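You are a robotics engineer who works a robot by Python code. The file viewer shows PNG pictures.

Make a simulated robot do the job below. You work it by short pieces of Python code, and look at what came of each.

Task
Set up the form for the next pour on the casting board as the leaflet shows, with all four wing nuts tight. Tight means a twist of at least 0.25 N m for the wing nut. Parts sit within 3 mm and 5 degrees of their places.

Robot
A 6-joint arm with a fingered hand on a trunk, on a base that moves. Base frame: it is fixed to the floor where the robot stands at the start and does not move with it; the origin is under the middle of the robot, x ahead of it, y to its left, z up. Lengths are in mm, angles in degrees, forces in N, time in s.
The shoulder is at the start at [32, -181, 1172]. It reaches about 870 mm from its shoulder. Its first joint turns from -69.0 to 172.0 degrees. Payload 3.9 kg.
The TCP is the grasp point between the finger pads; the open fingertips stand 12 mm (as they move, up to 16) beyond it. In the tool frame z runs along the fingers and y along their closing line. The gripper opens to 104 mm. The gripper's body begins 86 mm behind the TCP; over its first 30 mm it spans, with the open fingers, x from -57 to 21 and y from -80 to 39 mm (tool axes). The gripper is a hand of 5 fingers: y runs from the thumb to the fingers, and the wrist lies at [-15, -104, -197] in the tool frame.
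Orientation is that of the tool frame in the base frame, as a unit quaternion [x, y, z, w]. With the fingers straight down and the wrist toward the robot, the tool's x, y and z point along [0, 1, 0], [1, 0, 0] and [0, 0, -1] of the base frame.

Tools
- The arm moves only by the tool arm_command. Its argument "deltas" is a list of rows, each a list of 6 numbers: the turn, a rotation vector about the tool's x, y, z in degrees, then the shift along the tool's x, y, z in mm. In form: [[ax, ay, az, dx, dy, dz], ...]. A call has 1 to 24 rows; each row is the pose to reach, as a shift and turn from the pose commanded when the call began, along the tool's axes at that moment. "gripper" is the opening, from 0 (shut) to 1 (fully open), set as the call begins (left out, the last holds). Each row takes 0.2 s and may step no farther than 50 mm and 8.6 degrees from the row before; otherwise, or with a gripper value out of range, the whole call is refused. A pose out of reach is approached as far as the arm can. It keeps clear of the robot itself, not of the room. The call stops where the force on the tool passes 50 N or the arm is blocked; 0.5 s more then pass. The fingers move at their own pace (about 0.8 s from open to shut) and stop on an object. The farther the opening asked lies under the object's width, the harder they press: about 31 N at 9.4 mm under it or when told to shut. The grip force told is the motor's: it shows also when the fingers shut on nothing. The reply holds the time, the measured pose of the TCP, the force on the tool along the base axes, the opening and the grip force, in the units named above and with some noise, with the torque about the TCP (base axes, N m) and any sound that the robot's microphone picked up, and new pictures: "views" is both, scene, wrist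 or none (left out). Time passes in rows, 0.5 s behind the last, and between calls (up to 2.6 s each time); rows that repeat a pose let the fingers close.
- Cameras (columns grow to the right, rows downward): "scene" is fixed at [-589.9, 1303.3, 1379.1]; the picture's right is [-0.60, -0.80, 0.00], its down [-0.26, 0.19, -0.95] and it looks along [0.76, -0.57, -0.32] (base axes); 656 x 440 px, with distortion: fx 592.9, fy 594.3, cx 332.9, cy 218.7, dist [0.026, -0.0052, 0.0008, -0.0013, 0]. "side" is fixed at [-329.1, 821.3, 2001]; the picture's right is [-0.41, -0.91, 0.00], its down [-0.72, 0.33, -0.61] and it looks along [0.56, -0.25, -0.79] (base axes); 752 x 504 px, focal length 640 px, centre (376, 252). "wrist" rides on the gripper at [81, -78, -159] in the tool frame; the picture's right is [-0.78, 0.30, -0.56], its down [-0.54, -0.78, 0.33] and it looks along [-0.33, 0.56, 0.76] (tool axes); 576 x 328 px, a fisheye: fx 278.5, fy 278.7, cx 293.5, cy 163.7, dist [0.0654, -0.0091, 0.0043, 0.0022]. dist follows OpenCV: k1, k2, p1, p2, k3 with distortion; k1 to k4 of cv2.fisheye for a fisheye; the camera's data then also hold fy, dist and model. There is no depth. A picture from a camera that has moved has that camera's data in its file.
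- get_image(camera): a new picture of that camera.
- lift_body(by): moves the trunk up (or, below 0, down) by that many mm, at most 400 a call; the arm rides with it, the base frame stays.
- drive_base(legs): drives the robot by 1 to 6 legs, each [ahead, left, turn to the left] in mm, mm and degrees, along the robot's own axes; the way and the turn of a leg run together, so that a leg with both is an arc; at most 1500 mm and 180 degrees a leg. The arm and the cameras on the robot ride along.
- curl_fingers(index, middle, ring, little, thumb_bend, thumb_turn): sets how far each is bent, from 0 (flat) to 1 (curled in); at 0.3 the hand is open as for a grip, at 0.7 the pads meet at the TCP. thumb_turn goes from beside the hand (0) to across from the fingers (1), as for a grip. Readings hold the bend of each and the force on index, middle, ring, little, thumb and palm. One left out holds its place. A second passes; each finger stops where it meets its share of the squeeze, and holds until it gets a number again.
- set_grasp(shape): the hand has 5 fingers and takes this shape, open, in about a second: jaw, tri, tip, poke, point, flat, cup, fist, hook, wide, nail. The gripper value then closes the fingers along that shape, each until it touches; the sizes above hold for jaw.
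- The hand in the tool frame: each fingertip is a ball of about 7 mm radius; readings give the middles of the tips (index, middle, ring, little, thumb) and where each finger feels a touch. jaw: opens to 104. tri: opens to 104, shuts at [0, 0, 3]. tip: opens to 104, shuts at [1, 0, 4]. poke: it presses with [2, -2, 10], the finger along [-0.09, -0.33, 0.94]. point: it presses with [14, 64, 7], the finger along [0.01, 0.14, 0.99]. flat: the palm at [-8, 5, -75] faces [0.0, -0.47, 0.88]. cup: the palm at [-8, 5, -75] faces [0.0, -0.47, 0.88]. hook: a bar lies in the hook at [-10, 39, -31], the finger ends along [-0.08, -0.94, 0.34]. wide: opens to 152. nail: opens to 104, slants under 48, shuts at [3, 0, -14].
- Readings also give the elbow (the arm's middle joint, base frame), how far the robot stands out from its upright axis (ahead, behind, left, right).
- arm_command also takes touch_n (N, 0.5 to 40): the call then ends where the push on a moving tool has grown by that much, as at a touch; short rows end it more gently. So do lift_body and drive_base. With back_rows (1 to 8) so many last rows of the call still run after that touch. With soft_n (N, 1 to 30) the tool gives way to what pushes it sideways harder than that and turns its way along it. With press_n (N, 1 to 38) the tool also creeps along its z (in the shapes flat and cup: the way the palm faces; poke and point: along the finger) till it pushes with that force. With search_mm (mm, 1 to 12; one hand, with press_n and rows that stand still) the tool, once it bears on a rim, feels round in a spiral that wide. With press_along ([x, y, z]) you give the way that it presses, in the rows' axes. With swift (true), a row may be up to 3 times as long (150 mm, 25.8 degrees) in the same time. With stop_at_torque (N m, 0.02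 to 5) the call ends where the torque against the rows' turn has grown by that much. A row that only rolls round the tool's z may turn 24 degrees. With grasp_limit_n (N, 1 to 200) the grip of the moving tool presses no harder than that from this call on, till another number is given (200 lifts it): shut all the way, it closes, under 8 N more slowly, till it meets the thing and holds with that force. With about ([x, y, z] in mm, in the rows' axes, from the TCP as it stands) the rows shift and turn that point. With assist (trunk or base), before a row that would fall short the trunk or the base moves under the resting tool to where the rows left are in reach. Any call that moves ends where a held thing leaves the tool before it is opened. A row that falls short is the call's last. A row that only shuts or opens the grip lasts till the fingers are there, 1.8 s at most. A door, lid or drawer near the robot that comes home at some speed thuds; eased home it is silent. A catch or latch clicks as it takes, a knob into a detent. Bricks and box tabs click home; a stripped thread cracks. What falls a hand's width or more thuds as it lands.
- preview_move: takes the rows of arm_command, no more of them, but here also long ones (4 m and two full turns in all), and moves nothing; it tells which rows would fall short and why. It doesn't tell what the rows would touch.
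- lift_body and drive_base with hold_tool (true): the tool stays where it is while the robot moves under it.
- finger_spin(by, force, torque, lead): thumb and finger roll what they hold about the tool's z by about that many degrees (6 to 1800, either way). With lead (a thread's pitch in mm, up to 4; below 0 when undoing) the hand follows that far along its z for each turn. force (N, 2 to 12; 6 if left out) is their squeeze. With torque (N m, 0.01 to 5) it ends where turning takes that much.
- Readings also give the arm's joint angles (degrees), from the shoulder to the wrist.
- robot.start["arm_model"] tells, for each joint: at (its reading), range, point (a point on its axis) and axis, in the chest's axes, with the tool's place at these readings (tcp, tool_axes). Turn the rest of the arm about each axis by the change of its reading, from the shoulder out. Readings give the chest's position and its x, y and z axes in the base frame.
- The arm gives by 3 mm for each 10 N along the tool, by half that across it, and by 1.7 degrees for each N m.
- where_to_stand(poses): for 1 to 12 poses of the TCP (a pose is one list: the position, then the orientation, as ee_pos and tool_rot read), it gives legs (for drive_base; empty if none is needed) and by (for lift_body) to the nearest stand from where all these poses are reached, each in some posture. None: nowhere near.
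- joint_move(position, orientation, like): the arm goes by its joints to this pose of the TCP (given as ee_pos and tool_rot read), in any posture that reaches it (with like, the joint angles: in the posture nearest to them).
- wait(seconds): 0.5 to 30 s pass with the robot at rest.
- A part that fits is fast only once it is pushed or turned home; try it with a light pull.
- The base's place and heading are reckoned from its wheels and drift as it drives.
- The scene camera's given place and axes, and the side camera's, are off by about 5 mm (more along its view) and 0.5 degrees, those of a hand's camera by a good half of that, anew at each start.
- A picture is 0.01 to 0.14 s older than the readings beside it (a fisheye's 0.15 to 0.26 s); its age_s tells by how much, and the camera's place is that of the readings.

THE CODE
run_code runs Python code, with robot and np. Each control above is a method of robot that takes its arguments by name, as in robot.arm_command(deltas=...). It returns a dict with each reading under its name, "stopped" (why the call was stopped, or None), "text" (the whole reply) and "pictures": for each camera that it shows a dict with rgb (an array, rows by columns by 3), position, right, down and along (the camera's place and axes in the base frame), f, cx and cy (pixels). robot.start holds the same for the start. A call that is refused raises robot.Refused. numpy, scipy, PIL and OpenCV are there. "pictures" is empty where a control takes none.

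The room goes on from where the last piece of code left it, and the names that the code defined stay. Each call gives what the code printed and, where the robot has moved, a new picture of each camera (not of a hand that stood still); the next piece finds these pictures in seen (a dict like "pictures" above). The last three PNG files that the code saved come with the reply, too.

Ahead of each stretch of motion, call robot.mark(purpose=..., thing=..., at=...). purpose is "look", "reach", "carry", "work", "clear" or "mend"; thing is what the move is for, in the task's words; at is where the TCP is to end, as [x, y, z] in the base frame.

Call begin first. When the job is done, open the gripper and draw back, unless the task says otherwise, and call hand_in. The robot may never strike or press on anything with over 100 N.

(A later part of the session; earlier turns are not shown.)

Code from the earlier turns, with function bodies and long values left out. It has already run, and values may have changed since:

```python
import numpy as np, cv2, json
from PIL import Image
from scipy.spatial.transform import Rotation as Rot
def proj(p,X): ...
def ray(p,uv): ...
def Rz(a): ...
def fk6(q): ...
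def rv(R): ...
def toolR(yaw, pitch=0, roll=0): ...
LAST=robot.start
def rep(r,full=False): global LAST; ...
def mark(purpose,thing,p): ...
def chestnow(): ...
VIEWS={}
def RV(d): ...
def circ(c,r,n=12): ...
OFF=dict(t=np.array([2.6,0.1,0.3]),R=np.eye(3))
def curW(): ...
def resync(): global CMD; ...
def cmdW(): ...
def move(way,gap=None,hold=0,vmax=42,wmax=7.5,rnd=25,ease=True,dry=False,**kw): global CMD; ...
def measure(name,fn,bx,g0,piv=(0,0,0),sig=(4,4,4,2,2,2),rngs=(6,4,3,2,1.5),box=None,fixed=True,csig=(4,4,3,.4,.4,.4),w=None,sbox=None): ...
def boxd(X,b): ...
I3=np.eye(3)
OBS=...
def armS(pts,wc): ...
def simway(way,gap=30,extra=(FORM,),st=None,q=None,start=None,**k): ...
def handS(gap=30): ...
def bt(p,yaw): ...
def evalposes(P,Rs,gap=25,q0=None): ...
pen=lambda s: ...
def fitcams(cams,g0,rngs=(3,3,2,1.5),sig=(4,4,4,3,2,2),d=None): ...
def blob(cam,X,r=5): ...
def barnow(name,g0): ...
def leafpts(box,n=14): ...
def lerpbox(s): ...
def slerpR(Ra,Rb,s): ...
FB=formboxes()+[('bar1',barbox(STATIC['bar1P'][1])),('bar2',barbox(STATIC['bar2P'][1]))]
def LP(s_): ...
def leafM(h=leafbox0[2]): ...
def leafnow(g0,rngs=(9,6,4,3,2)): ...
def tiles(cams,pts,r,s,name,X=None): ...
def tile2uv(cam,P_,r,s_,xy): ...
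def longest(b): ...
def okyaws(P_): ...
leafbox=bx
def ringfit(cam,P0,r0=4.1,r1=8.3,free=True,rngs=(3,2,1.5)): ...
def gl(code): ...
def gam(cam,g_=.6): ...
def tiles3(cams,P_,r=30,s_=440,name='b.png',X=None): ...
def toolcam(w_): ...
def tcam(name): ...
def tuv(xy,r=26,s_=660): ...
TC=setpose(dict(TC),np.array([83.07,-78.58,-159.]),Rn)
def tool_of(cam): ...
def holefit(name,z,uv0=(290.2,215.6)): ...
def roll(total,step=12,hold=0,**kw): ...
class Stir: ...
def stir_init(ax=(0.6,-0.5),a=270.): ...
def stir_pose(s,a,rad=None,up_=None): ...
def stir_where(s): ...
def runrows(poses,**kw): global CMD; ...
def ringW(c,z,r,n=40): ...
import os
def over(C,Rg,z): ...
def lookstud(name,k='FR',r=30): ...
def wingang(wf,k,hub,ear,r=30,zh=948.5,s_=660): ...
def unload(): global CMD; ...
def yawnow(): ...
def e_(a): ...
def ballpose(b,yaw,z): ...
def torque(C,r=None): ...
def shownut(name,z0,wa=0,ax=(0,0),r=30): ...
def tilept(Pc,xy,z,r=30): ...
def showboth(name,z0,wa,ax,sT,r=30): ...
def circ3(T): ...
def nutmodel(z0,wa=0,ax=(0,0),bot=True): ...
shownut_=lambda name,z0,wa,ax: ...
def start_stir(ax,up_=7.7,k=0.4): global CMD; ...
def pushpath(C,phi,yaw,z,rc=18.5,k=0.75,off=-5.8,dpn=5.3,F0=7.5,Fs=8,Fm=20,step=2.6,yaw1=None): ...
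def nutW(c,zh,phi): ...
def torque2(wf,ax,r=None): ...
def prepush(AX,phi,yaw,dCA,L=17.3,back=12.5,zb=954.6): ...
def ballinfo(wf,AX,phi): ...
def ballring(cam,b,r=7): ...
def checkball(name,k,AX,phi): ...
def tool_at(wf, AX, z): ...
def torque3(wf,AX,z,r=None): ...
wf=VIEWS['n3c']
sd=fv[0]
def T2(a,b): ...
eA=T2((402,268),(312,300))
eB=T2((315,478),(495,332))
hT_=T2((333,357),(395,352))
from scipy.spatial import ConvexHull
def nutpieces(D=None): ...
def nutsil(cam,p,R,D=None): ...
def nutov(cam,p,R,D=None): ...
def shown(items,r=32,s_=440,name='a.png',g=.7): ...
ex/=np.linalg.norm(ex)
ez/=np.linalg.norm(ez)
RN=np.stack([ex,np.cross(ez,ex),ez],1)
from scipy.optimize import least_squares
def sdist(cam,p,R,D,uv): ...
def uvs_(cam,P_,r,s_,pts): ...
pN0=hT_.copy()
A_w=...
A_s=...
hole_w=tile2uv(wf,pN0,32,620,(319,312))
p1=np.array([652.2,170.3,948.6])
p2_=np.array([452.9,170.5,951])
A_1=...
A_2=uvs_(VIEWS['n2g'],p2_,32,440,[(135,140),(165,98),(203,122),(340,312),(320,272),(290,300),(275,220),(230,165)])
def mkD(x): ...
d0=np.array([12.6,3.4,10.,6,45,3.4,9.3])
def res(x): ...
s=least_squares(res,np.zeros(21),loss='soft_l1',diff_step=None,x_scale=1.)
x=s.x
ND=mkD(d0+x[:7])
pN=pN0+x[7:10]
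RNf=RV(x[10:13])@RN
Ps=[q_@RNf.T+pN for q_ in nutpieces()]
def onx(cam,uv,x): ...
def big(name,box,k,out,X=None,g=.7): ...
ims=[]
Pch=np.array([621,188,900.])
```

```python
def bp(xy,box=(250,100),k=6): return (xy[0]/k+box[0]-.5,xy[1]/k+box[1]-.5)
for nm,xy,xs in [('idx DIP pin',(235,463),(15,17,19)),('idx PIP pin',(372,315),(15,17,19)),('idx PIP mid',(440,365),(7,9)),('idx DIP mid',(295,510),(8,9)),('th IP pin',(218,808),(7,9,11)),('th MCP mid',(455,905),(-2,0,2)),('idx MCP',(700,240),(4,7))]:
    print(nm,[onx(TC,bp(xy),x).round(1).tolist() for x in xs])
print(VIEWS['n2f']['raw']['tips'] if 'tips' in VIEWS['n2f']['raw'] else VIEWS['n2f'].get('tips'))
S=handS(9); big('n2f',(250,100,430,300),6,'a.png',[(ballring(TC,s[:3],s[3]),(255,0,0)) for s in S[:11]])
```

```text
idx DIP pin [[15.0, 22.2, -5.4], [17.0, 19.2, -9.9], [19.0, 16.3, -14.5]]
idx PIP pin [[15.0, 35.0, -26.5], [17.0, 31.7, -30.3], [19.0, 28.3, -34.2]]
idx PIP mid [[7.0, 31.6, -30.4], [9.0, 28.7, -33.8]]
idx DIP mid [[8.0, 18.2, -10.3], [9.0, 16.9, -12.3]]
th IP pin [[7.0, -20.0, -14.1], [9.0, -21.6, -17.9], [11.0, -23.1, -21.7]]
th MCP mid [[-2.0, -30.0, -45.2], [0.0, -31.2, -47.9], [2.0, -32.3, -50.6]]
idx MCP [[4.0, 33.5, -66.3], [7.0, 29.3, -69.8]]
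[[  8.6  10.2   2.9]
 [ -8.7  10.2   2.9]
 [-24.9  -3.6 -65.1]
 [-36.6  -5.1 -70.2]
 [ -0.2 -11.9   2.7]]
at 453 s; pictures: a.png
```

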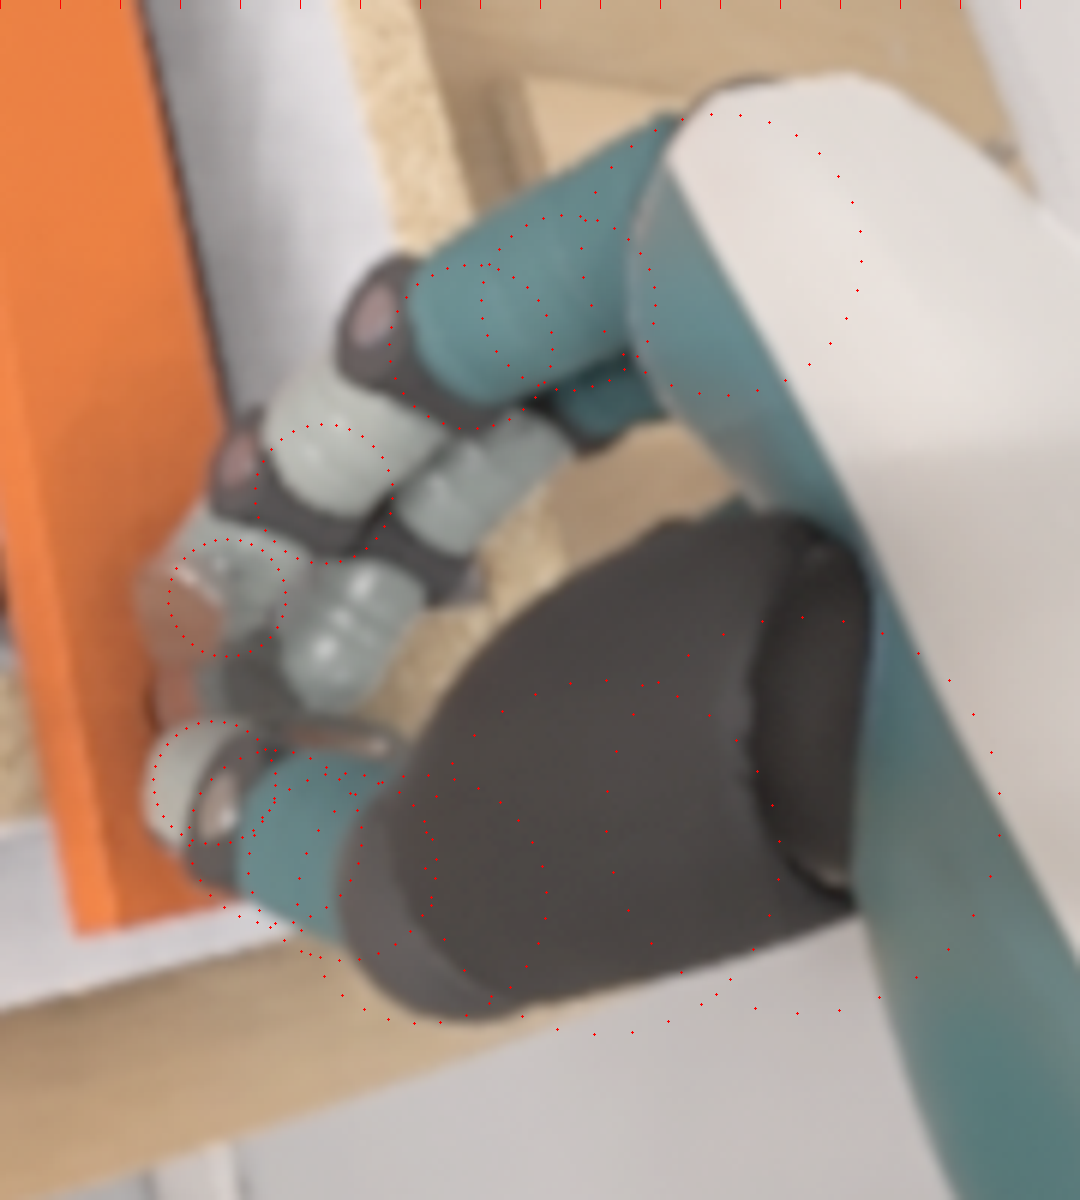

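```python
def chain(pts,step=4):
    o=[]
    for a,b in zip(pts[:-1],pts[1:]):
        a=np.array(a,float);b=np.array(b,float); n=max(1,int(np.linalg.norm(b[:3]-a[:3])/step)); o+=[a+(b-a)*s for s in np.arange(n)/n]
    return np.array(o+[np.array(pts[-1],float)])
def tipS(g):
    h=7+g/2
    idx=chain([(1,h,3.7,7),(2,18.5+(h-10.2)*.9,-11,8.3),(4,30+(h-10.2)*.55,-32,9.3),(6,29,-70,11)])
    th=chain([(0,-h,2.8,7),(0,-21.5-(h-12)*1.05,-17,9.3),(0,-31-(h-12)*.55,-48,11.5),(0,-28,-85,16)])
    rest=[]
    for x,dz in ((-11,3),(-27,0),(-42,-6)): rest.append(chain([(x,29,-72+dz,11),(x,18,-41+dz,9.3),(x,-4,-43+dz,8.3),(x,-6,-60+dz,7)],8))
    body=handS(30)[26:]
    return idx,th,np.vstack(rest+[body])
def capd(X,a,b,r):
    a=np.array(a,float);b=np.array(b,float); d=b-a; t=np.clip((X-a)@d/(d@d),0,1); return np.linalg.norm(X-a-t[...,None]*d,axis=-1)-r
FBd=dict(FB); WIRES=[((621.2+1.2*-1,127,896),(621.2+1.2,362,896),2.1),((585.2,127,896),(585.2,362,896),2.1),((585,197.2,898.2),(625,196.6,898.2),2.1),((585,244.2,898.2),(625,243.6,898.2),2.1)]
WIRES[0]=((621.2,127,896),(621.2,362,896),2.1); WIRES[2]=((585,197.8,898.2),(625,197.8,898.2),2.1)
def envd(X):
    o={k:boxd(X,FBd[k]) for k in ('far','coreP','bar2','bar1','sFL','near','eR')}
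    o['wire']=np.min([capd(X,*w_) for w_ in WIRES],0); o['chair']=boxd(X,(np.array([621,175,887.]),I3,(8,8,14),(0,0,0)))
    o['nut1']=capd(X,np.array([652,170,953.])+13*e_(31),np.array([652,170,953.])-13*e_(31),9); o['leaf']=boxd(X,leafbox); o['board']=X[...,2]-873
    return o
def nutcloud():
    Ps=nutpieces(); o=[]
    hub=Ps[0]; o.append(np.vstack([hub[:36]*(1-s)+hub[36:]*s for s in np.linspace(0,1,5)]+[hub[:36]*[.75,.75,1]]))
    for q_ in Ps[1:]:
        c_=q_.mean(0); o.append(np.vstack([c_+(q_-c_)*[s,1,s] for s in (1,.75,.5,.25)]))
    return o
NC=nutcloud()
def nutd(X,pieces=(0,1,2)):
    Q=np.vstack([NC[i] for i in pieces])@RNf.T+pN; return np.linalg.norm(X[:,None]-Q[None],axis=-1).min(1)
def grasp_eval(R,loc,g,detail=False):
    cB=pN+RNf@np.array([-13.9+loc[0],0,3+loc[1]]); p=cB-R@np.array([.5,loc[2],3.3])
    idx,th,rest=tipS(g); o={}
    for nm,S in (('i',idx),('t',th),('r',rest)):
        X=S[:,:3]@R.T+p
        for k,d in envd(X).items(): o[nm+':'+k]=(d-S[:,3]).min()
        if nm!='r': n=10; o[nm+':nut']=(nutd(X[:n])-S[:n,3]).min()
    return (o,p) if detail else min(o.values())
def Rof(yaw,lean,side):
    # lean: hand tips toward the thumb side (wrist lower); side: hand leans toward tool +x
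    return toolR(yaw)@Rot.from_euler('x',-lean,degrees=True).as_matrix()@Rot.from_euler('y',-side,degrees=True).as_matrix()
print(Rof(0,20,0)[:,2],Rof(0,0,20)[:,2])
from scipy.optimize import minimize
nrm=RNf[:,1]
def mism(R): return np.degrees(np.arccos(abs(R[:,1]@nrm)))
rng=np.random.default_rng(0); SOL={}
for mm in (25,35,45,55):
    best=None
    for t in range(5):
        x0=np.array([rng.uniform(-50,0),rng.uniform(-5,25),rng.uniform(0,40),0,1,0,12])
        def f(x):
            R=Rof(*x[:3]); return -grasp_eval(R,x[3:6],x[6])+.5*max(0,mism(R)-mm)+2*max(0,np.hypot(x[3]/.8,x[4])-2.5)+max(0,abs(x[2])-45)*.3
        s=minimize(f,x0,method='Nelder-Mead',options=dict(maxfev=700,initial_simplex=x0+np.vstack([np.zeros(7),np.diag([10,8,10,1,1,1,3])])))
        if best is None or s.fun<best.fun: best=s
    o,p=grasp_eval(Rof(*best.x[:3]),best.x[3:6],best.x[6],True); SOL[mm]=best.x
    print(mm,best.x.round(1),'mism %.0f'%mism(Rof(*best.x[:3])),{k:round(v,1) for k,v in sorted(o.items(),key=lambda kv:kv[1])[:7]})
```

```text
[ 0.34  0.   -0.94] [ 0.   -0.34 -0.94]
25 [-35.2   0.3  14.1   0.2   2.5   5.1  12.9] mism 25 {'i:nut': np.float64(-0.8), 'i:far': np.float64(-0.8), 'i:bar2': np.float64(-0.8), 'i:wire': np.float64(3.5), 'i:nut1': np.float64(5.6), 'r:bar2': np.float64(5.9), 'i:chair': np.float64(6.8)}
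35 [-32.4   9.9   8.1  -0.4  -2.    3.6  16.8] mism 35 {'i:bar2': np.float64(1.0), 'i:nut': np.float64(1.0), 't:coreP': np.float64(1.0), 'i:far': np.float64(1.0), 'i:wire': np.float64(1.5), 't:wire': np.float64(3.7), 'r:bar2': np.float64(4.2)}
45 [-36.1  20.1  15.8   1.7   1.4   0.8  13.5] mism 44 {'i:bar2': np.float64(2.3), 't:nut': np.float64(2.3), 'i:far': np.float64(2.3), 'i:nut': np.float64(2.3), 't:wire': np.float64(2.8), 't:coreP': np.float64(5.3), 'i:wire': np.float64(7.8)}
55 [-41.8  30.6  22.6   2.   -0.2   0.6  18. ] mism 54 {'i:nut': np.float64(3.2), 'i:bar2': np.float64(3.2), 't:wire': np.float64(3.2), 't:coreP': np.float64(3.2), 't:nut': np.float64(3.4), 'i:far': np.float64(3.4), 'i:wire': np.float64(9.9)}
at 453 s; pictures: none, as the robot has not moved
```

```python
from scipy.spatial import cKDTree
def settree():
    global NT; NT=cKDTree(np.vstack(NC)@RNf.T+pN)
settree()
def clr(p,R,g,SS=None):
    idx,th,rest=SS or tipS(g); o={}
    S=np.vstack([idx,th,rest]); X=S[:,:3]@R.T+p; n1,n2=len(idx),len(idx)+len(th)
    for k,d in envd(X).items():
        d=d-S[:,3]; o['i:'+k]=d[:n1].min(); o['t:'+k]=d[n1:n2].min(); o['r:'+k]=d[n2:].min()
    d=NT.query(X[:n2])[0]-S[:n2,3]; o['i:nut']=d[:n1].min(); o['t:nut']=d[n1:].min(); return o
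def gpose(x):
    R=Rof(*x[:3]); cB=pN+RNf@np.array([-13.9+x[3],0,3+x[4]]); p=cB-R@np.array([.5,x[5],3.3]); a=R@np.array([np.tan(np.radians(x[7])),np.tan(np.radians(x[8])),-1]); return p,R,a/np.linalg.norm(a)
def gcost(x,mm,det=False):
    p,R,a=gpose(x); SS=tipS(x[6]); L=[clr(p+a*s,R,x[6],SS) for s in (0,4,8,13,20)]; o={k:min(l[k] for l in L) for k in L[0]}
    if det: return o
    v=np.array([d-(1.6 if 'nut' in k and 'nut1' not in k else 0)-(2 if k[0]=='r' else 0)-(.7 if 'wire' in k else 0) for k,d in o.items()])
    return np.log(np.exp(-3*v).sum())/3+.5*max(0,mism(R)-mm)+2*max(0,np.hypot(x[3]/.8,x[4])-1.5)+.15*max(0,abs(x[5])-2)
SOL={}
for mm in (38,44,50):
    best=None
    for t in range(3):
        x0=np.array([rng.uniform(-45,-25),mm-26,rng.uniform(5,25),0,0,2,16,0,0])
        s=minimize(gcost,x0,args=(mm,),method='Nelder-Mead',options=dict(maxfev=900,initial_simplex=x0+np.vstack([np.zeros(9),np.diag([8,5,8,1,1,1,3,10,10])])))
        if best is None or s.fun<best.fun: best=s
    SOL[mm]=best.x; o=gcost(best.x,mm,True); p,R,a=gpose(best.x)
    Rc,pc=chestnow(); q,sv,mg,cl,hc=evalposes([p,p+50*a],[R,R])
    print(mm,best.x.round(1),'mism %.0f'%mism(R),{k:round(float(v),1) for k,v in sorted(o.items(),key=lambda kv:kv[1])[:8]},'p',p.round(1),'a',a.round(2),'sv',sv,'mg',mg,cl,hc)
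```

```text
38 [-32.8  13.1   8.5   1.2   0.    1.7  15.8   2.4  14. ] mism 38 {'i:far': 0.9, 'i:bar2': 1.0, 'i:nut': 2.5, 't:coreP': 3.4, 't:wire': 3.5, 'i:wire': 5.1, 't:nut': 5.2, 'r:bar2': 7.1} p [615.  200.9 911.5] a [0.12 0.14 0.98] sv [89.19 95.16] mg [25.75 25.32] [21.43 67.51] [164.83 182.38]
44 [-35.2  19.8  15.5   1.    0.7   1.4  17.6 -10.8   7.7] mism 44 {'i:far': 1.7, 'i:bar2': 1.8, 't:coreP': 2.3, 't:wire': 3.0, 'i:nut': 3.3, 't:nut': 5.0, 'i:wire': 7.8, 'i:chair': 8.2} p [615.1 201.  911.8] a [-0.13  0.19  0.97] sv [76.77 87.67] mg [23.45 22.04] [-7.25 42.21] [166.03 193.91]
50 [-39.2  26.3  23.3   1.1   0.5   1.5  20.1 -12.3  19.4] mism 50 {'i:bar2': 2.1, 'i:far': 2.2, 't:coreP': 2.7, 't:wire': 3.4, 'i:nut': 3.8, 't:nut': 5.6, 'i:chair': 9.3, 'i:wire': 9.7} p [615.3 201.8 911.2] a [0.02 0.21 0.98] sv [48.15 62.38] mg [21.95 20.88] [-35.86  10.75] [166.93 189.01]
at 453 s; pictures: none, as the robot has not moved
```

```python
for b in OBS: print(np.round(b[0]),np.round(b[2]),b[3])
for mm in (38,44):
    p,R,a=gpose(SOL[mm]); q,sv,mg,cl,hc=evalposes([p],[R]); tp,tR,pts_,ax,wc=fk6(q[0]); X,r_=armS(pts_[None],wc[None]); X=X[0]@Rc.T+pc+OFF['t']
    print(mm,q.round(0),[round(float((boxd(X,b)-r_).min())) for b in OBS],{k:round(float((boxd(X,b)-r_).min())) for k,b in FB})
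    i=np.argmin(X[:,2]-r_); print('lowest',X[i].round(0),r_[i] if np.ndim(r_) else r_); print((pts_@Rc.T+pc+OFF['t']).round(0))
```

```text
[700. 400. 835.] [316 700  20] (0, 0, 0)
[552. 245. 910.] [110 180  55] (0, 0, 0)
[0. 0. 0.] [1 1 1] (0, 0, 0)
[ 570. -130.  873.] [ 25 115  20] (0, 0, 0)
[855.  80. 989.] [211.   2. 151.] (0, 0, 0)
38 [[ 28.   3.  63. -46. -74.  64.]] [131, 21, 1030, 321, 339] {'far': 151, 'near': 61, 'eR': 174, 'eL': 72, 'coreP': 72, 'sFL': 143, 'sFR': 198, 'sNL': 41, 'sNR': 109, 'bar1': 48, 'bar2': 98}
lowest [ 298.  232. 1030.] 50
[[  12.  176. 1337.]
 [  45.  115. 1337.]
 [ 211.  188. 1058.]
 [ 298.  232. 1030.]
 [ 498.  291. 1080.]
 [ 531.  264. 1045.]]
44 [[ 31.   0.  52. -59. -76.  72.]] [103, -7, 1047, 333, 331] {'far': 137, 'near': 33, 'eR': 185, 'eL': 38, 'coreP': 50, 'sFL': 133, 'sFR': 204, 'sNL': 22, 'sNR': 117, 'bar1': 22, 'bar2': 103}
lowest [477. 356. 996.] 38
[[  12.  176. 1337.]
 [  45.  115. 1337.]
 [ 219.  208. 1070.]
 [ 301.  253. 1029.]
 [ 501.  326. 1059.]
 [ 532.  290. 1031.]]
at 453 s; pictures: none, as the robot has not moved
```

```python
xg=(SOL[38]+SOL[44])/2; pG,RG,aG=gpose(xg); print(xg.round(1),pG,aG,mism(RG),{k:round(float(v),1) for k,v in sorted(gcost(xg,41,True).items(),key=lambda kv:kv[1])[:7]})
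dCA=np.array([3,2,2.5]); hov=pG+45*aG-dCA; resync(); p,R=cmdW()
way=[(np.array([620,215,990.]),Rof(-20,12,8)),(hov,RG)]; print(simway(way,40,extra=FB)[0])
mark('mend','wing nut 3: fetch it out of the form',pG)
r=rep(robot.set_grasp(shape='tip'))
r=move(way,gap=17,vmax=16,wmax=6,rnd=10,hold=3,grasp_limit_n=200); print(r['fingertips'],r['bend'])
wf,_=measure('r1',None,None,None); pT,RT=tool_of(wf); print('cam',pT,'arm',curW()[0],'rot err',np.degrees(rv(RG.T@RT)))
idx,th,rest=tipS(17); big('r1',(220,90,430,310),5,'b.png',[(ballring(TC,s[:3],s[3]),(255,0,0)) for s in np.vstack([idx[::4],th[::4]])])
```

```text
[-34.   16.4  12.    1.1   0.4   1.6  16.7  -4.2  10.9] [615.03 200.96 911.66] [-0.    0.16  0.99] 40.95742846217294 {'i:far': 1.2, 'i:bar2': 1.4, 't:coreP': 2.8, 'i:nut': 2.8, 't:wire': 3.2, 't:nut': 5.1, 'i:wire': 6.4}
{'leaf': 176, 'room': 456, 'table': 82, 'far': 25, 'near': 113, 'eR': 71, 'eL': 118, 'coreP': 15, 'sFL': 61, 'sFR': 17, 'sNL': 114, 'sNR': 128, 'bar1': 59, 'bar2': 12, 'armroom': 373, 'arm': 50, 'sv': 92, 'mg': 24, 'err': 0}
t 454.3 stop None | tcp [635.1 266.7 994. ] yaw 35.4 z [-0.007, -0.012, -1.0] F [ 0.4 -0.3  0.1] M [ 0.04 -0.02  0.02] gap 95.4 gf 0.1 ff [0.1, 0.0, 0.1, 0.0, 0.0, 0.0]
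rows 17 sv 92 margin 24 elbow z 1057 vmin 133 dq 7 q [ 30.   1.  65. -52. -80.  62.]
t 457.9 stop None | tcp [616.6 229.5 954.1] yaw -32.4 z [0.123, -0.325, -0.938] F [0.1 0.  0.2] M [0.01 0.   0.01] gap 15.1 gf 0.0 ff [0.0, 0.0, 0.0, 0.0, 0.0, 0.0]
   > mean force: [0.29, 0.12, -0.14]
   > joints allow a turn about the tool's z of: [50.0, -160.0]
[[-0.4, 16.1, 4.1], [-8.4, -4.0, -47.6], [-26.0, -6.6, -55.0], [-36.0, -7.8, -61.6], [0.2, -17.8, 3.0]] [0.63, 0.93, 0.95, 0.96, 0.64, 1.0]
cam [ 5.14  1.54  0.49 -0.52  0.44  0.25] sd [0.28 0.15 0.2  0.07 0.07 0.07]
cam [614.62 208.1  955.91] arm [612.4  207.19 954.36] rot err [-0.09 -0.41  0.23]
at 458 s; pictures: scene, wrist, side, a.png, b.png
```

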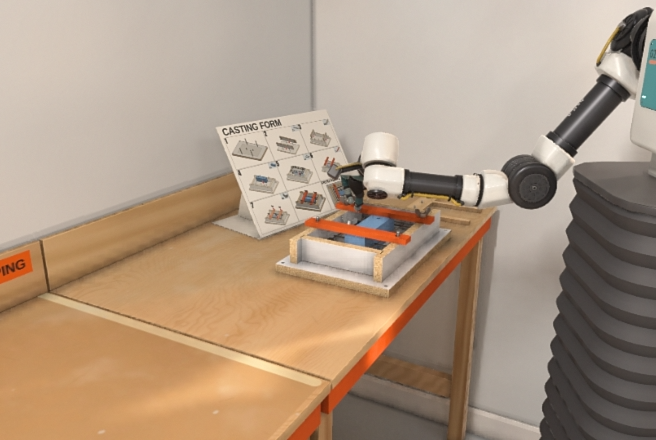

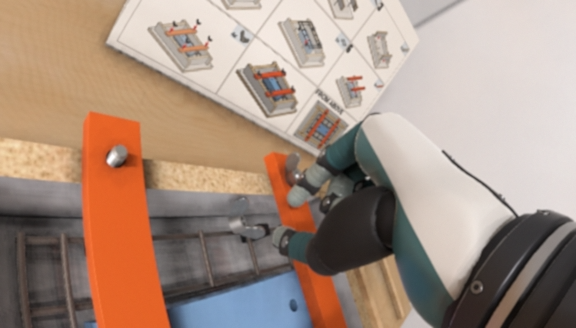

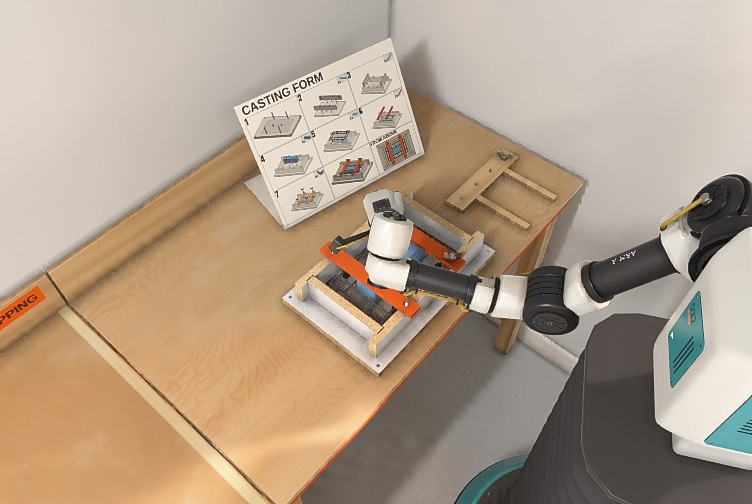

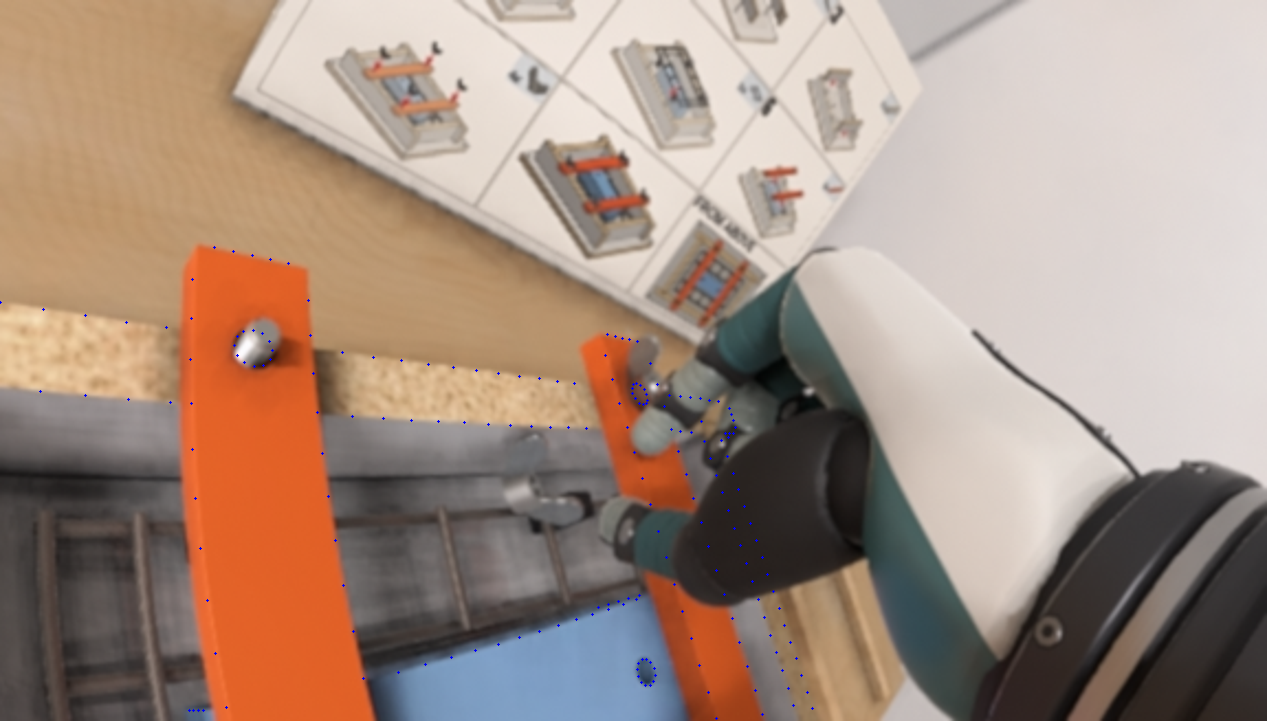

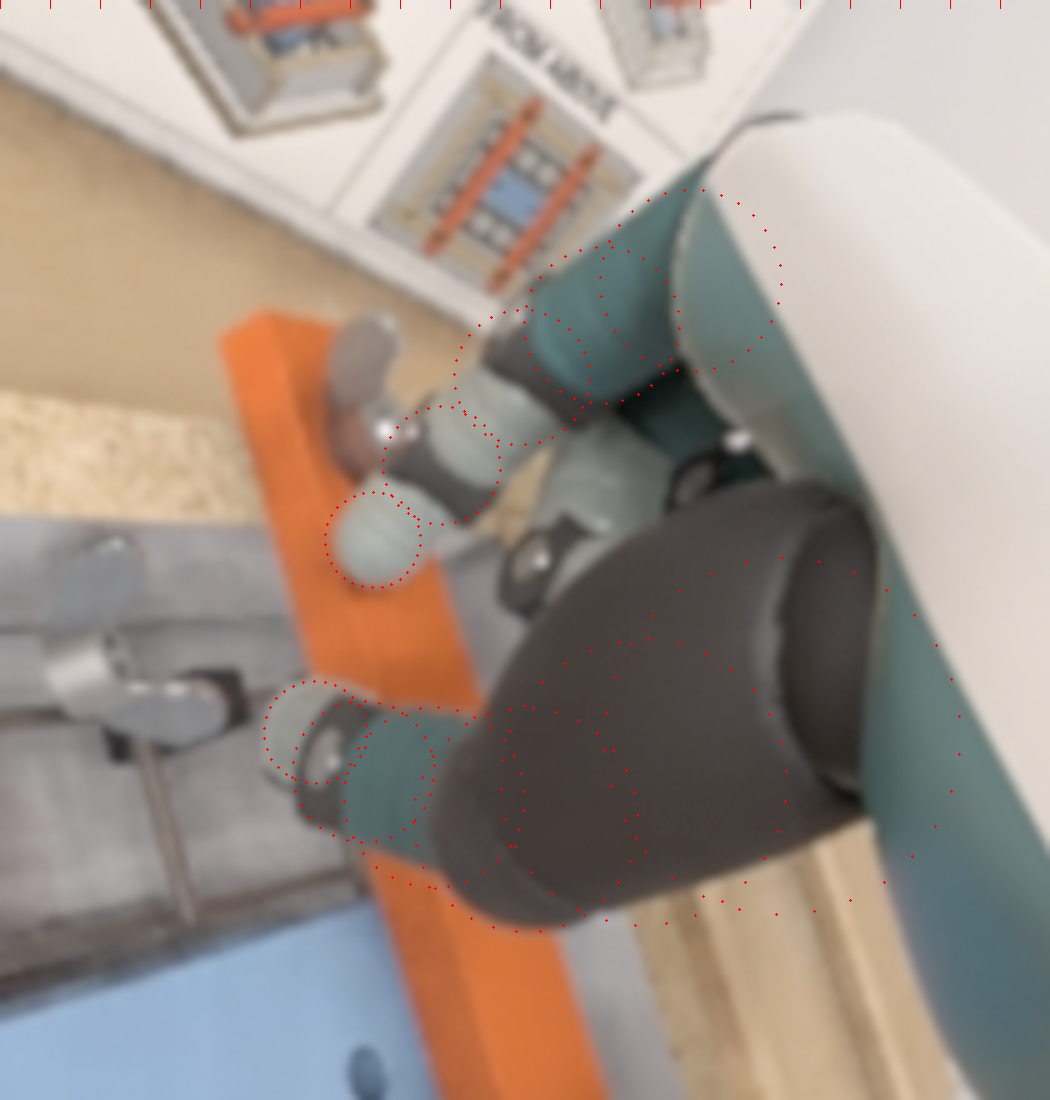

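```python
b5=dict(box=(220,90),k=5)
for nm,xy,xs in [('mid DIP pin',(535,562),(-3,-1,1)),('idx DIP mid',(445,478),(-1,0,1)),('idx PIP mid',(555,378),(0,1,2)),('idx tip',(378,540),(-1,0,1)),('th tip',(313,738),(-1,0,1)),('ring pin',(700,475),(-20,-17)),('mid PIP',(640,455),(-10,-9))]:
    print(nm,[onx(TC,bp(xy,**b5),x).round(1).tolist() for x in xs])
print(VIEWS['r1']['raw']['tips'])
w1=wf; shown([(w1,pN,RNf)],s_=660,r=30,name='a.png'); im=np.array(Image.open('a.png')); Image.fromarray(np.hstack([im[:660],im[660:]])).save('a.png'); pN1=pN.copy()
```

```text
mid DIP pin [[-3.0, 4.2, -32.6], [-1.0, 2.3, -35.5], [1.0, 0.3, -38.4]]
idx DIP mid [[-1.0, 24.1, -7.7], [0.0, 22.9, -9.5], [1.0, 21.6, -11.3]]
idx PIP mid [[0.0, 32.4, -30.2], [1.0, 31.0, -31.7], [2.0, 29.7, -33.3]]
idx tip [[-1.0, 17.4, 6.1], [0.0, 16.2, 4.1], [1.0, 15.1, 2.1]]
th tip [[-1.0, -15.6, 5.0], [0.0, -16.3, 3.0], [1.0, -17.1, 1.1]]
ring pin [[-20.0, 25.2, -40.1], [-17.0, 22.2, -43.6]]
mid PIP [[-10.0, 22.5, -39.3], [-9.0, 21.5, -40.6]]
[[ -0.4  16.1   4.1]
 [ -8.4  -4.  -47.6]
 [-26.   -6.6 -55. ]
 [-36.   -7.8 -61.6]
 [  0.2 -17.8   3. ]]
at 458 s; pictures: a.png
```

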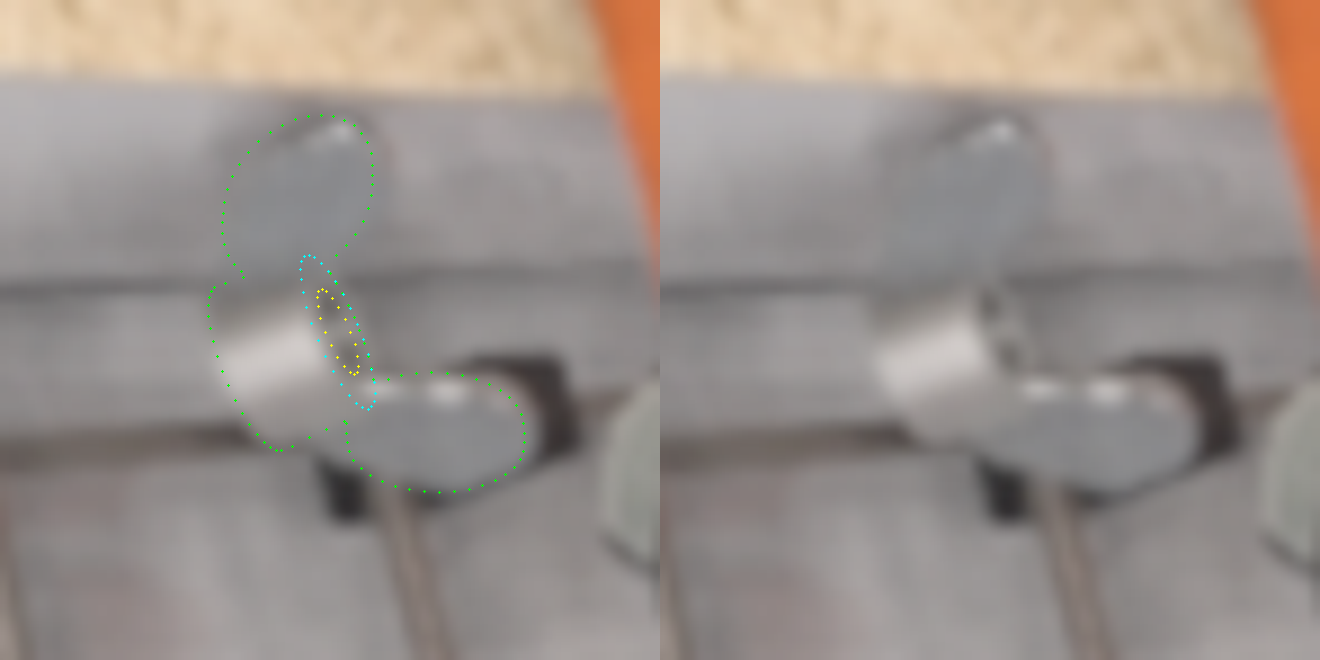

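```python
A_r=uvs_(w1,pN1,30,660,[(400,375),(450,375),(500,385),(530,410),(540,440),(515,472),(460,492),(400,483),(215,345),(240,420),(275,450),(345,120),(378,150),(385,200),(290,135),(245,165)])
hole_r=tile2uv(w1,pN1,30,660,(338,333)); w0=VIEWS['n3c']
def res2(x):
    D=mkD(d0+x[:7]); p=pN0+x[7:10]; R=RV(x[10:13])@RN
    return np.concatenate([sdist(w0,p,R,D,A_w)/.4,sdist(sd,p+x[21:24],R,D,A_s)/.4,(proj(w0,p)[0]-hole_w)/.3,sdist(w1,p,R,D,A_r)/.3,(proj(w1,p)[0]-hole_r)/.3,
      sdist(VIEWS['n2k'],p1+x[13:16],Rz(39+x[16]),D,A_1)/.4,sdist(VIEWS['n2g'],p2_+x[17:20],Rz(34+x[20]),D,A_2)/.4,
      x[:7]/[1.5,1.5,1.5,1,10,.5,.7],x[7:10]/5,x[10:13]/30,x[13:17]/[1,1,.7,5],x[17:21]/[1,1,1,8],x[21:24]/1.])
s=least_squares(res2,np.concatenate([x,np.zeros(3)]),loss='soft_l1'); xx=s.x; ND=mkD(d0+xx[:7]); pN=pN0+xx[7:10]; RNf=RV(xx[10:13])@RN
print({k:np.round(v,1) for k,v in ND.items()},pN,RNf,s.cost)
def nutcloud():
    Ps=nutpieces(); o=[]
    hub=Ps[0]; o.append(np.vstack([hub[:36]*(1-s)+hub[36:]*s for s in np.linspace(0,1,5)]+[hub[:36]*[.75,.75,1]]))
    for q_ in Ps[1:]:
        c_=q_.mean(0); o.append(np.vstack([c_+(q_-c_)*[s,1,s] for s in (1,.75,.5,.25)]))
    return o
NC=nutcloud(); settree(); nrm=RNf[:,1]
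def tipS(g):
    h=7.6+g/2
    idx=chain([(0,h,4,7),(.3,22.7+(h-16.1)*.85,-10,8.2),(1.5,31+(h-16.1)*.5,-32,9.2),(5,29,-70,11)])
    th=chain([(0,-h-.4,3,7),(0,-21.5-(h-11.6)*1.0,-17,9.2),(0,-31-(h-11.6)*.55,-48,11.5),(0,-28,-85,16)])
    rest=[chain([(-11,29,-72,11),(-9.5,22,-40,9.3),(-9,2,-35,8.5),(-8.4,-4,-47.6,7)],8)]
    for x_,dz in ((-26.5,0),(-40,-6)): rest.append(chain([(x_,29,-72+dz,11),(x_,22,-42+dz,9.3),(x_,0,-40+dz,8.3),(x_,-6,-55+dz,7)],8))
    return idx,th,np.vstack(rest+[handS(30)[26:]])
def gpose(x):
    R=Rof(*x[:3]); cB=pN+RNf@np.array([-ND['ec'][0]+x[3],0,ND['ec'][1]+x[4]]); p=cB-R@np.array([0,x[5],3.5]); a=R@np.array([np.tan(np.radians(x[7])),np.tan(np.radians(x[8])),-1]); return p,R,a/np.linalg.norm(a)
def cst(y): x_=np.array([*y[:6],17,*y[6:]]); return gcost(x_,42)+.2*max(0,y[1]-18)+.2*max(0,y[2]-14)
y0=np.array([*xg[:6],*xg[7:]])
for t in range(2): s=minimize(cst,y0,method='Nelder-Mead',options=dict(maxfev=700,initial_simplex=y0+np.vstack([np.zeros(8),np.diag([4,3,4,1,1,1,8,8])]))); y0=s.x
xg=np.array([*y0[:6],17,*y0[6:]]); pG,RG2,aG=gpose(xg); print(xg.round(1),pG,aG,mism(RG2),{k:round(float(v),1) for k,v in sorted(gcost(xg,41,True).items(),key=lambda kv:kv[1])[:8]})
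for s_ in (0,4,8,13,20,30): print(s_,{k:round(float(v),1) for k,v in sorted(clr(pG+aG*s_,RG2,17).items(),key=lambda kv:kv[1])[:6]})
shown([(w0,pN,RNf),(w1,pN,RNf),(sd,pN,RNf)],s_=440,r=28)
```

```text
{'rt': np.float64(7.4), 'rb': np.float64(8.0), 'h': np.float64(8.8), 'ec': array([13.8,  3.5]), 'ea': np.float64(8.5), 'eb': np.float64(5.8), 'sl': np.float64(64.1), 'th': np.float64(2.8)} [625.78 209.31 909.86] [[ 0.73 -0.68  0.04]
 [ 0.63  0.65 -0.43]
 [ 0.27  0.34  0.9 ]] 32.61030938660634
[-31.8  16.   14.    1.2   0.1   1.8  17.   24.6   9. ] [614.9  201.98 912.41] [0.26 0.57 0.78] 37.542711019464534 {'i:bar2': 1.9, 'i:far': 2.0, 't:coreP': 2.2, 'i:nut': 3.7, 't:wire': 4.3, 't:nut': 6.9, 'i:wire': 7.1, 'i:chair': 8.4}
0 {'i:bar2': 1.9, 'i:far': 2.0, 't:coreP': 2.2, 'i:nut': 3.7, 't:wire': 4.3, 't:nut': 6.9}
4 {'i:far': 2.1, 'i:nut': 3.7, 'i:bar2': 4.1, 't:coreP': 4.4, 't:wire': 7.9, 't:nut': 8.3}
8 {'i:far': 2.1, 'i:nut': 5.1, 'i:bar2': 6.2, 't:coreP': 6.7, 't:nut': 7.9, 't:wire': 11.6}
13 {'i:far': 2.3, 'i:nut': 5.2, 't:nut': 8.2, 'i:bar2': 8.9, 't:coreP': 9.3, 't:wire': 16.0}
20 {'i:far': 2.5, 'i:nut': 3.7, 't:nut': 10.3, 'i:bar2': 12.7, 't:coreP': 13.2, 't:wire': 19.4}
30 {'i:far': 5.4, 'i:nut': 6.0, 't:nut': 16.0, 'i:bar2': 18.2, 't:coreP': 19.7, 'i:nut1': 24.0}
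at 458 s; pictures: a.png
```

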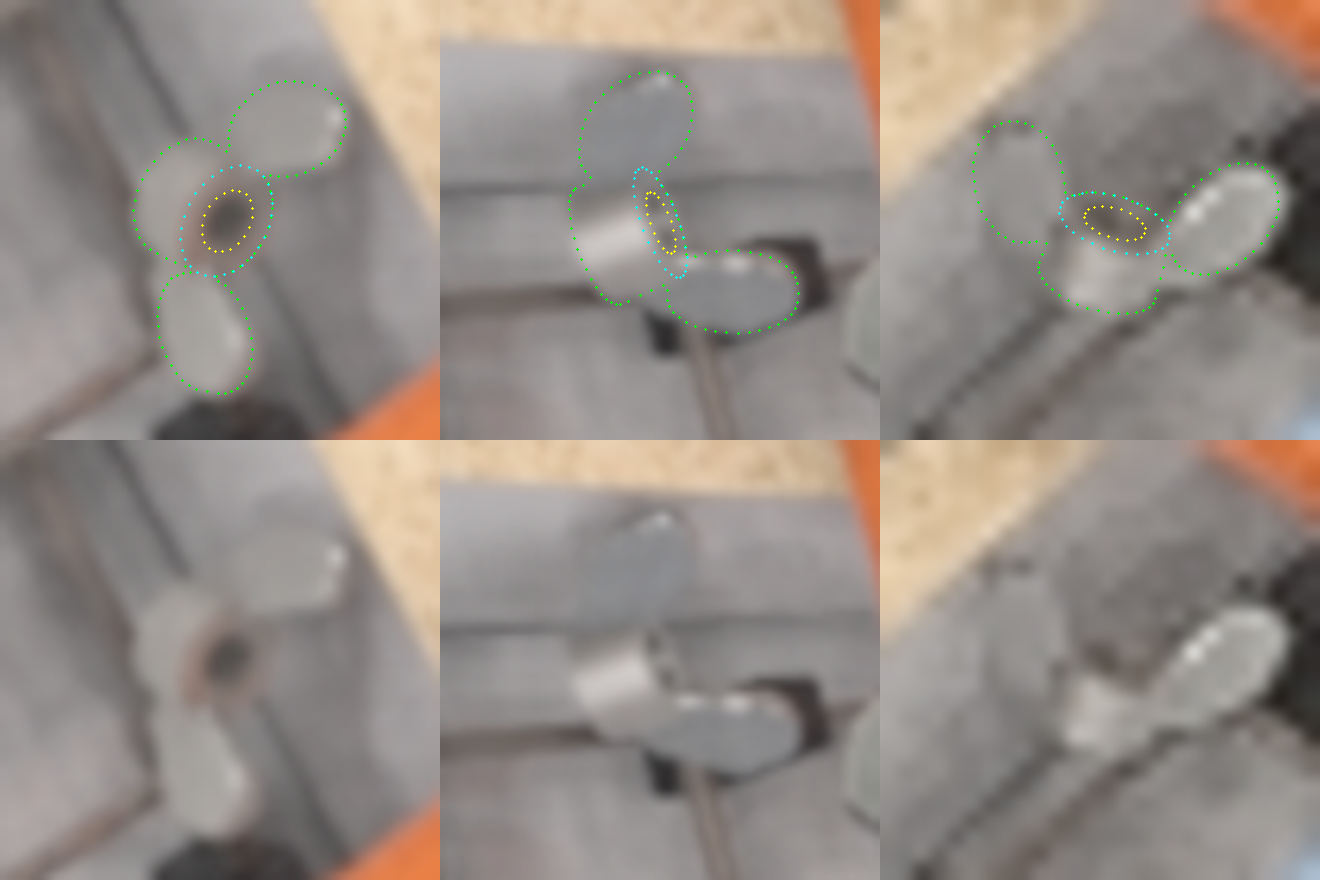

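```python
RG=RG2; SS=tipS(17); PATH={}; o0=np.zeros(2)
for dz in (0,3,6,10,15,20,28):
    def f(o):
        c_=clr(pG+[o[0],o[1],dz],RG,17,SS); v=np.array([d-(1.6 if k.endswith(':nut') else 0) for k,d in c_.items()])
        return np.log(np.exp(-2*v).sum())/2+.012*np.sum((o-o0)**2)+.004*np.sum(o**2)
    o=minimize(f,o0,method='Nelder-Mead',options=dict(initial_simplex=o0+np.array([[0,0],[1,0],[0,1.]]))).x if dz else np.zeros(2); o0=o; PATH[dz]=pG+[o[0],o[1],dz]
    print(dz,o.round(1),{k:round(float(v),1) for k,v in sorted(clr(PATH[dz],RG,17,SS).items(),key=lambda kv:kv[1])[:6]})
Rc,pc=chestnow(); q,sv,mg,cl,hc=evalposes([pG],[RG]); tp,tR,pts_,ax,wc=fk6(q[0]); X,r_=armS(pts_[None],wc[None]); X=X[0]@Rc.T+pc+OFF['t']; print(sv,mg,{k:round(float((boxd(X,b)-r_).min())) for k,b in FB})
```

```text
0 [0. 0.] {'i:bar2': 1.9, 'i:far': 2.0, 't:coreP': 2.2, 'i:nut': 3.7, 't:wire': 4.3, 't:nut': 6.9}
3 [0.7 0.8] {'i:far': 2.4, 'i:bar2': 2.7, 'i:nut': 3.9, 't:coreP': 4.0, 't:wire': 6.7, 't:nut': 7.5}
6 [1.  1.8] {'i:far': 3.1, 'i:bar2': 3.6, 'i:nut': 4.7, 't:coreP': 5.5, 't:nut': 8.7, 't:wire': 9.4}
10 [0.9 3.8] {'i:far': 4.8, 'i:bar2': 5.4, 'i:nut': 6.3, 't:coreP': 7.0, 't:nut': 9.7, 't:wire': 13.7}
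15 [-0.5  6.5] {'i:far': 7.7, 'i:bar2': 7.8, 't:coreP': 7.9, 'i:nut': 9.1, 't:nut': 13.2, 't:wire': 19.2}
20 [-1.9  8.2] {'i:bar2': 9.4, 't:coreP': 9.8, 'i:far': 10.7, 'i:nut': 11.0, 't:nut': 17.2, 'i:nut1': 21.6}
28 [-3.2 12.2] {'i:bar2': 13.4, 't:coreP': 13.8, 'i:nut': 14.9, 'i:far': 16.1, 't:nut': 24.1, 'i:nut1': 25.7}
[83.19] [24.63] {'far': 144, 'near': 48, 'eR': 182, 'eL': 55, 'coreP': 61, 'sFL': 137, 'sFR': 202, 'sNL': 32, 'sNR': 115, 'bar1': 35, 'bar2': 102}
at 458 s; pictures: none, as the robot has not moved
```

```python
pT,RT=tool_of(w1); dCA=pT-cmdW()[0]; print(dCA)
mark('mend','wing nut 3: fetch it out of the form',pG)
tg=PATH[10]*.8+PATH[15]*.2
r=move([(PATH[28]-dCA,RG),(PATH[20]-dCA,RG),(PATH[15]-dCA,RG),(tg-dCA,RG)],vmax=5,rnd=2,hold=3,touch_n=3)
def rcheck(name,tg):
    wf,_=measure(name,None,None,None); pT,RT=tool_of(wf); print('cam',pT,'want',tg,'err',pT-tg,'arm',curW()[0],'rot err',np.degrees(rv(RG.T@RT)),LAST['fingertips'][0],LAST['fingertips'][4])
    print({k:round(float(v),1) for k,v in sorted(clr(pT,RT,17).items(),key=lambda kv:kv[1])[:6]})
    c2=dict(wf); c2['rgb']=(255*(wf['rgb']/255.)**.65).astype(np.uint8); Pq=np.array([620,203,915.])
    X=nutov(wf,pN,RNf)+[(ballring(wf,pT+RT@s_[:3]),(255,0,0)) for s_ in (SS[0][0],SS[1][0])]
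    tiles([c2],[Pq],38,660,'t.png',X); a=np.array(Image.open('t.png')); tiles([c2],[Pq],38,660,'t.png'); Image.fromarray(np.hstack([a,np.array(Image.open('t.png'))])).save('a.png'); os.remove('t.png')
    return wf,pT,RT
wf,pT,RT=rcheck('r2',tg)
```

```text
[2.77 1.78 2.36]
rows 12 sv 85 margin 23 elbow z 1064 vmin 224 dq 1 q [ 30.   1.  60. -52. -76.  64.]
t 460.5 stop None | tcp [617.6 228.  921.2] yaw -30.9 z [0.109, -0.341, -0.934] F [-0.2  0.6 -0.8] M [-0.   -0.01 -0.02] gap 15.1 gf 0.0 ff [0.0, 0.0, 0.1, 0.1, 0.0, 0.1]
   > mean force: [-0.15, 0.18, -0.41]
   > joints allow a turn about the tool's z of: [40.0, -140.0]
cam [ 4.02  0.61  3.64 -0.56 -0.25  0.07] sd [0.24 0.11 0.18 0.07 0.07 0.06]
cam [616.17 207.   922.59] want [615.5  206.35 923.41] err [ 0.67  0.65 -0.82] arm [613.42 205.57 921.46] rot err [0.67 0.32 0.34] [-0.4, 16.1, 4.1] [0.2, -17.8, 3.0]
{'i:far': 4.4, 'i:bar2': 6.4, 'i:nut': 6.4, 't:coreP': 7.8, 't:nut': 9.6, 't:wire': 14.9}
at 461 s; pictures: scene, wrist, side, a.png
```

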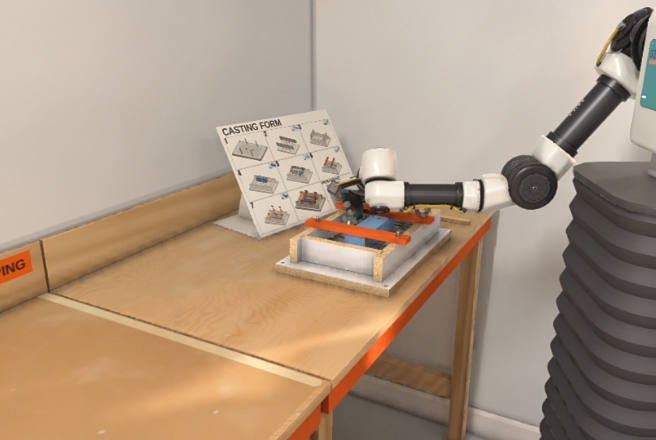

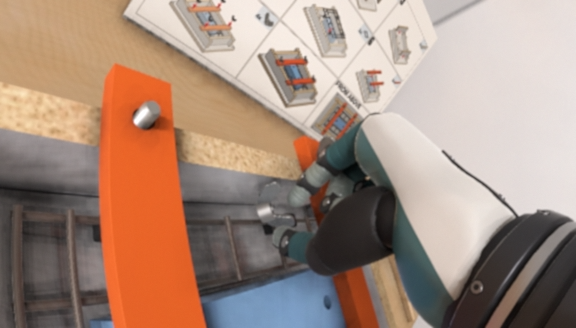

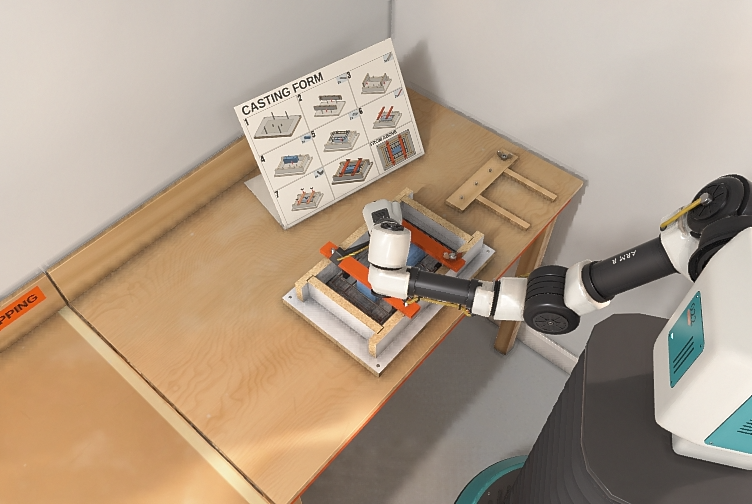

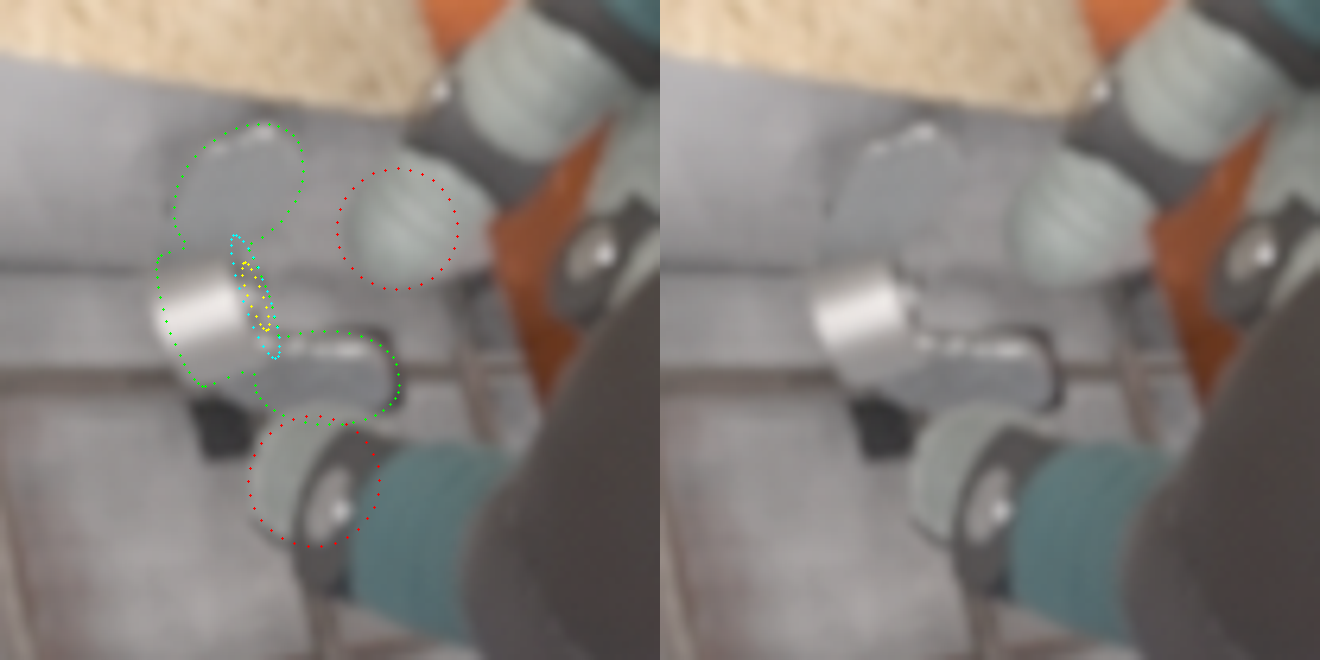

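```python
dCA=dCA+0.6*(pT-tg)
r=move([(PATH[6]-dCA,RG),(PATH[3]-dCA,RG),(PATH[0]-dCA,RG)],vmax=2,rnd=1,ease=False,hold=3,touch_n=2)
wf,pT,RT=rcheck('r3',pG)
```

```text
rows 9 sv 84 margin 24 elbow z 1061 vmin 220 dq 1 q [ 29.   2.  59. -52. -74.  65.]
t 462.5 stop None | tcp [617.  221.9 909.3] yaw -30.9 z [0.109, -0.341, -0.934] F [-0.5  0.   0.2] M [-0.    0.01  0.01] gap 15.1 gf 0.0 ff [0.0, 0.0, 0.1, 0.0, 0.1, 0.0]
   > mean force: [0.03, -0.17, -0.24]
   > joints allow a turn about the tool's z of: [40.0, -140.0]
cam [-3.76 -0.34  2.73  0.58 -0.13  0.24] sd [0.25 0.11 0.18 0.09 0.07 0.07]
cam [610.08 201.64 912.  ] want [614.9  201.98 912.41] err [-4.82 -0.34 -0.41] arm [612.69 199.47 909.56] rot err [-0.38  0.65 -0.11] [-0.4, 16.1, 4.1] [0.2, -17.8, 3.0]
{'t:coreP': -2.7, 'i:nut': 0.3, 'i:bar2': 1.6, 't:wire': 3.7, 'i:wire': 6.5, 'i:far': 6.9}
at 463 s; pictures: scene, wrist, side, a.png
```

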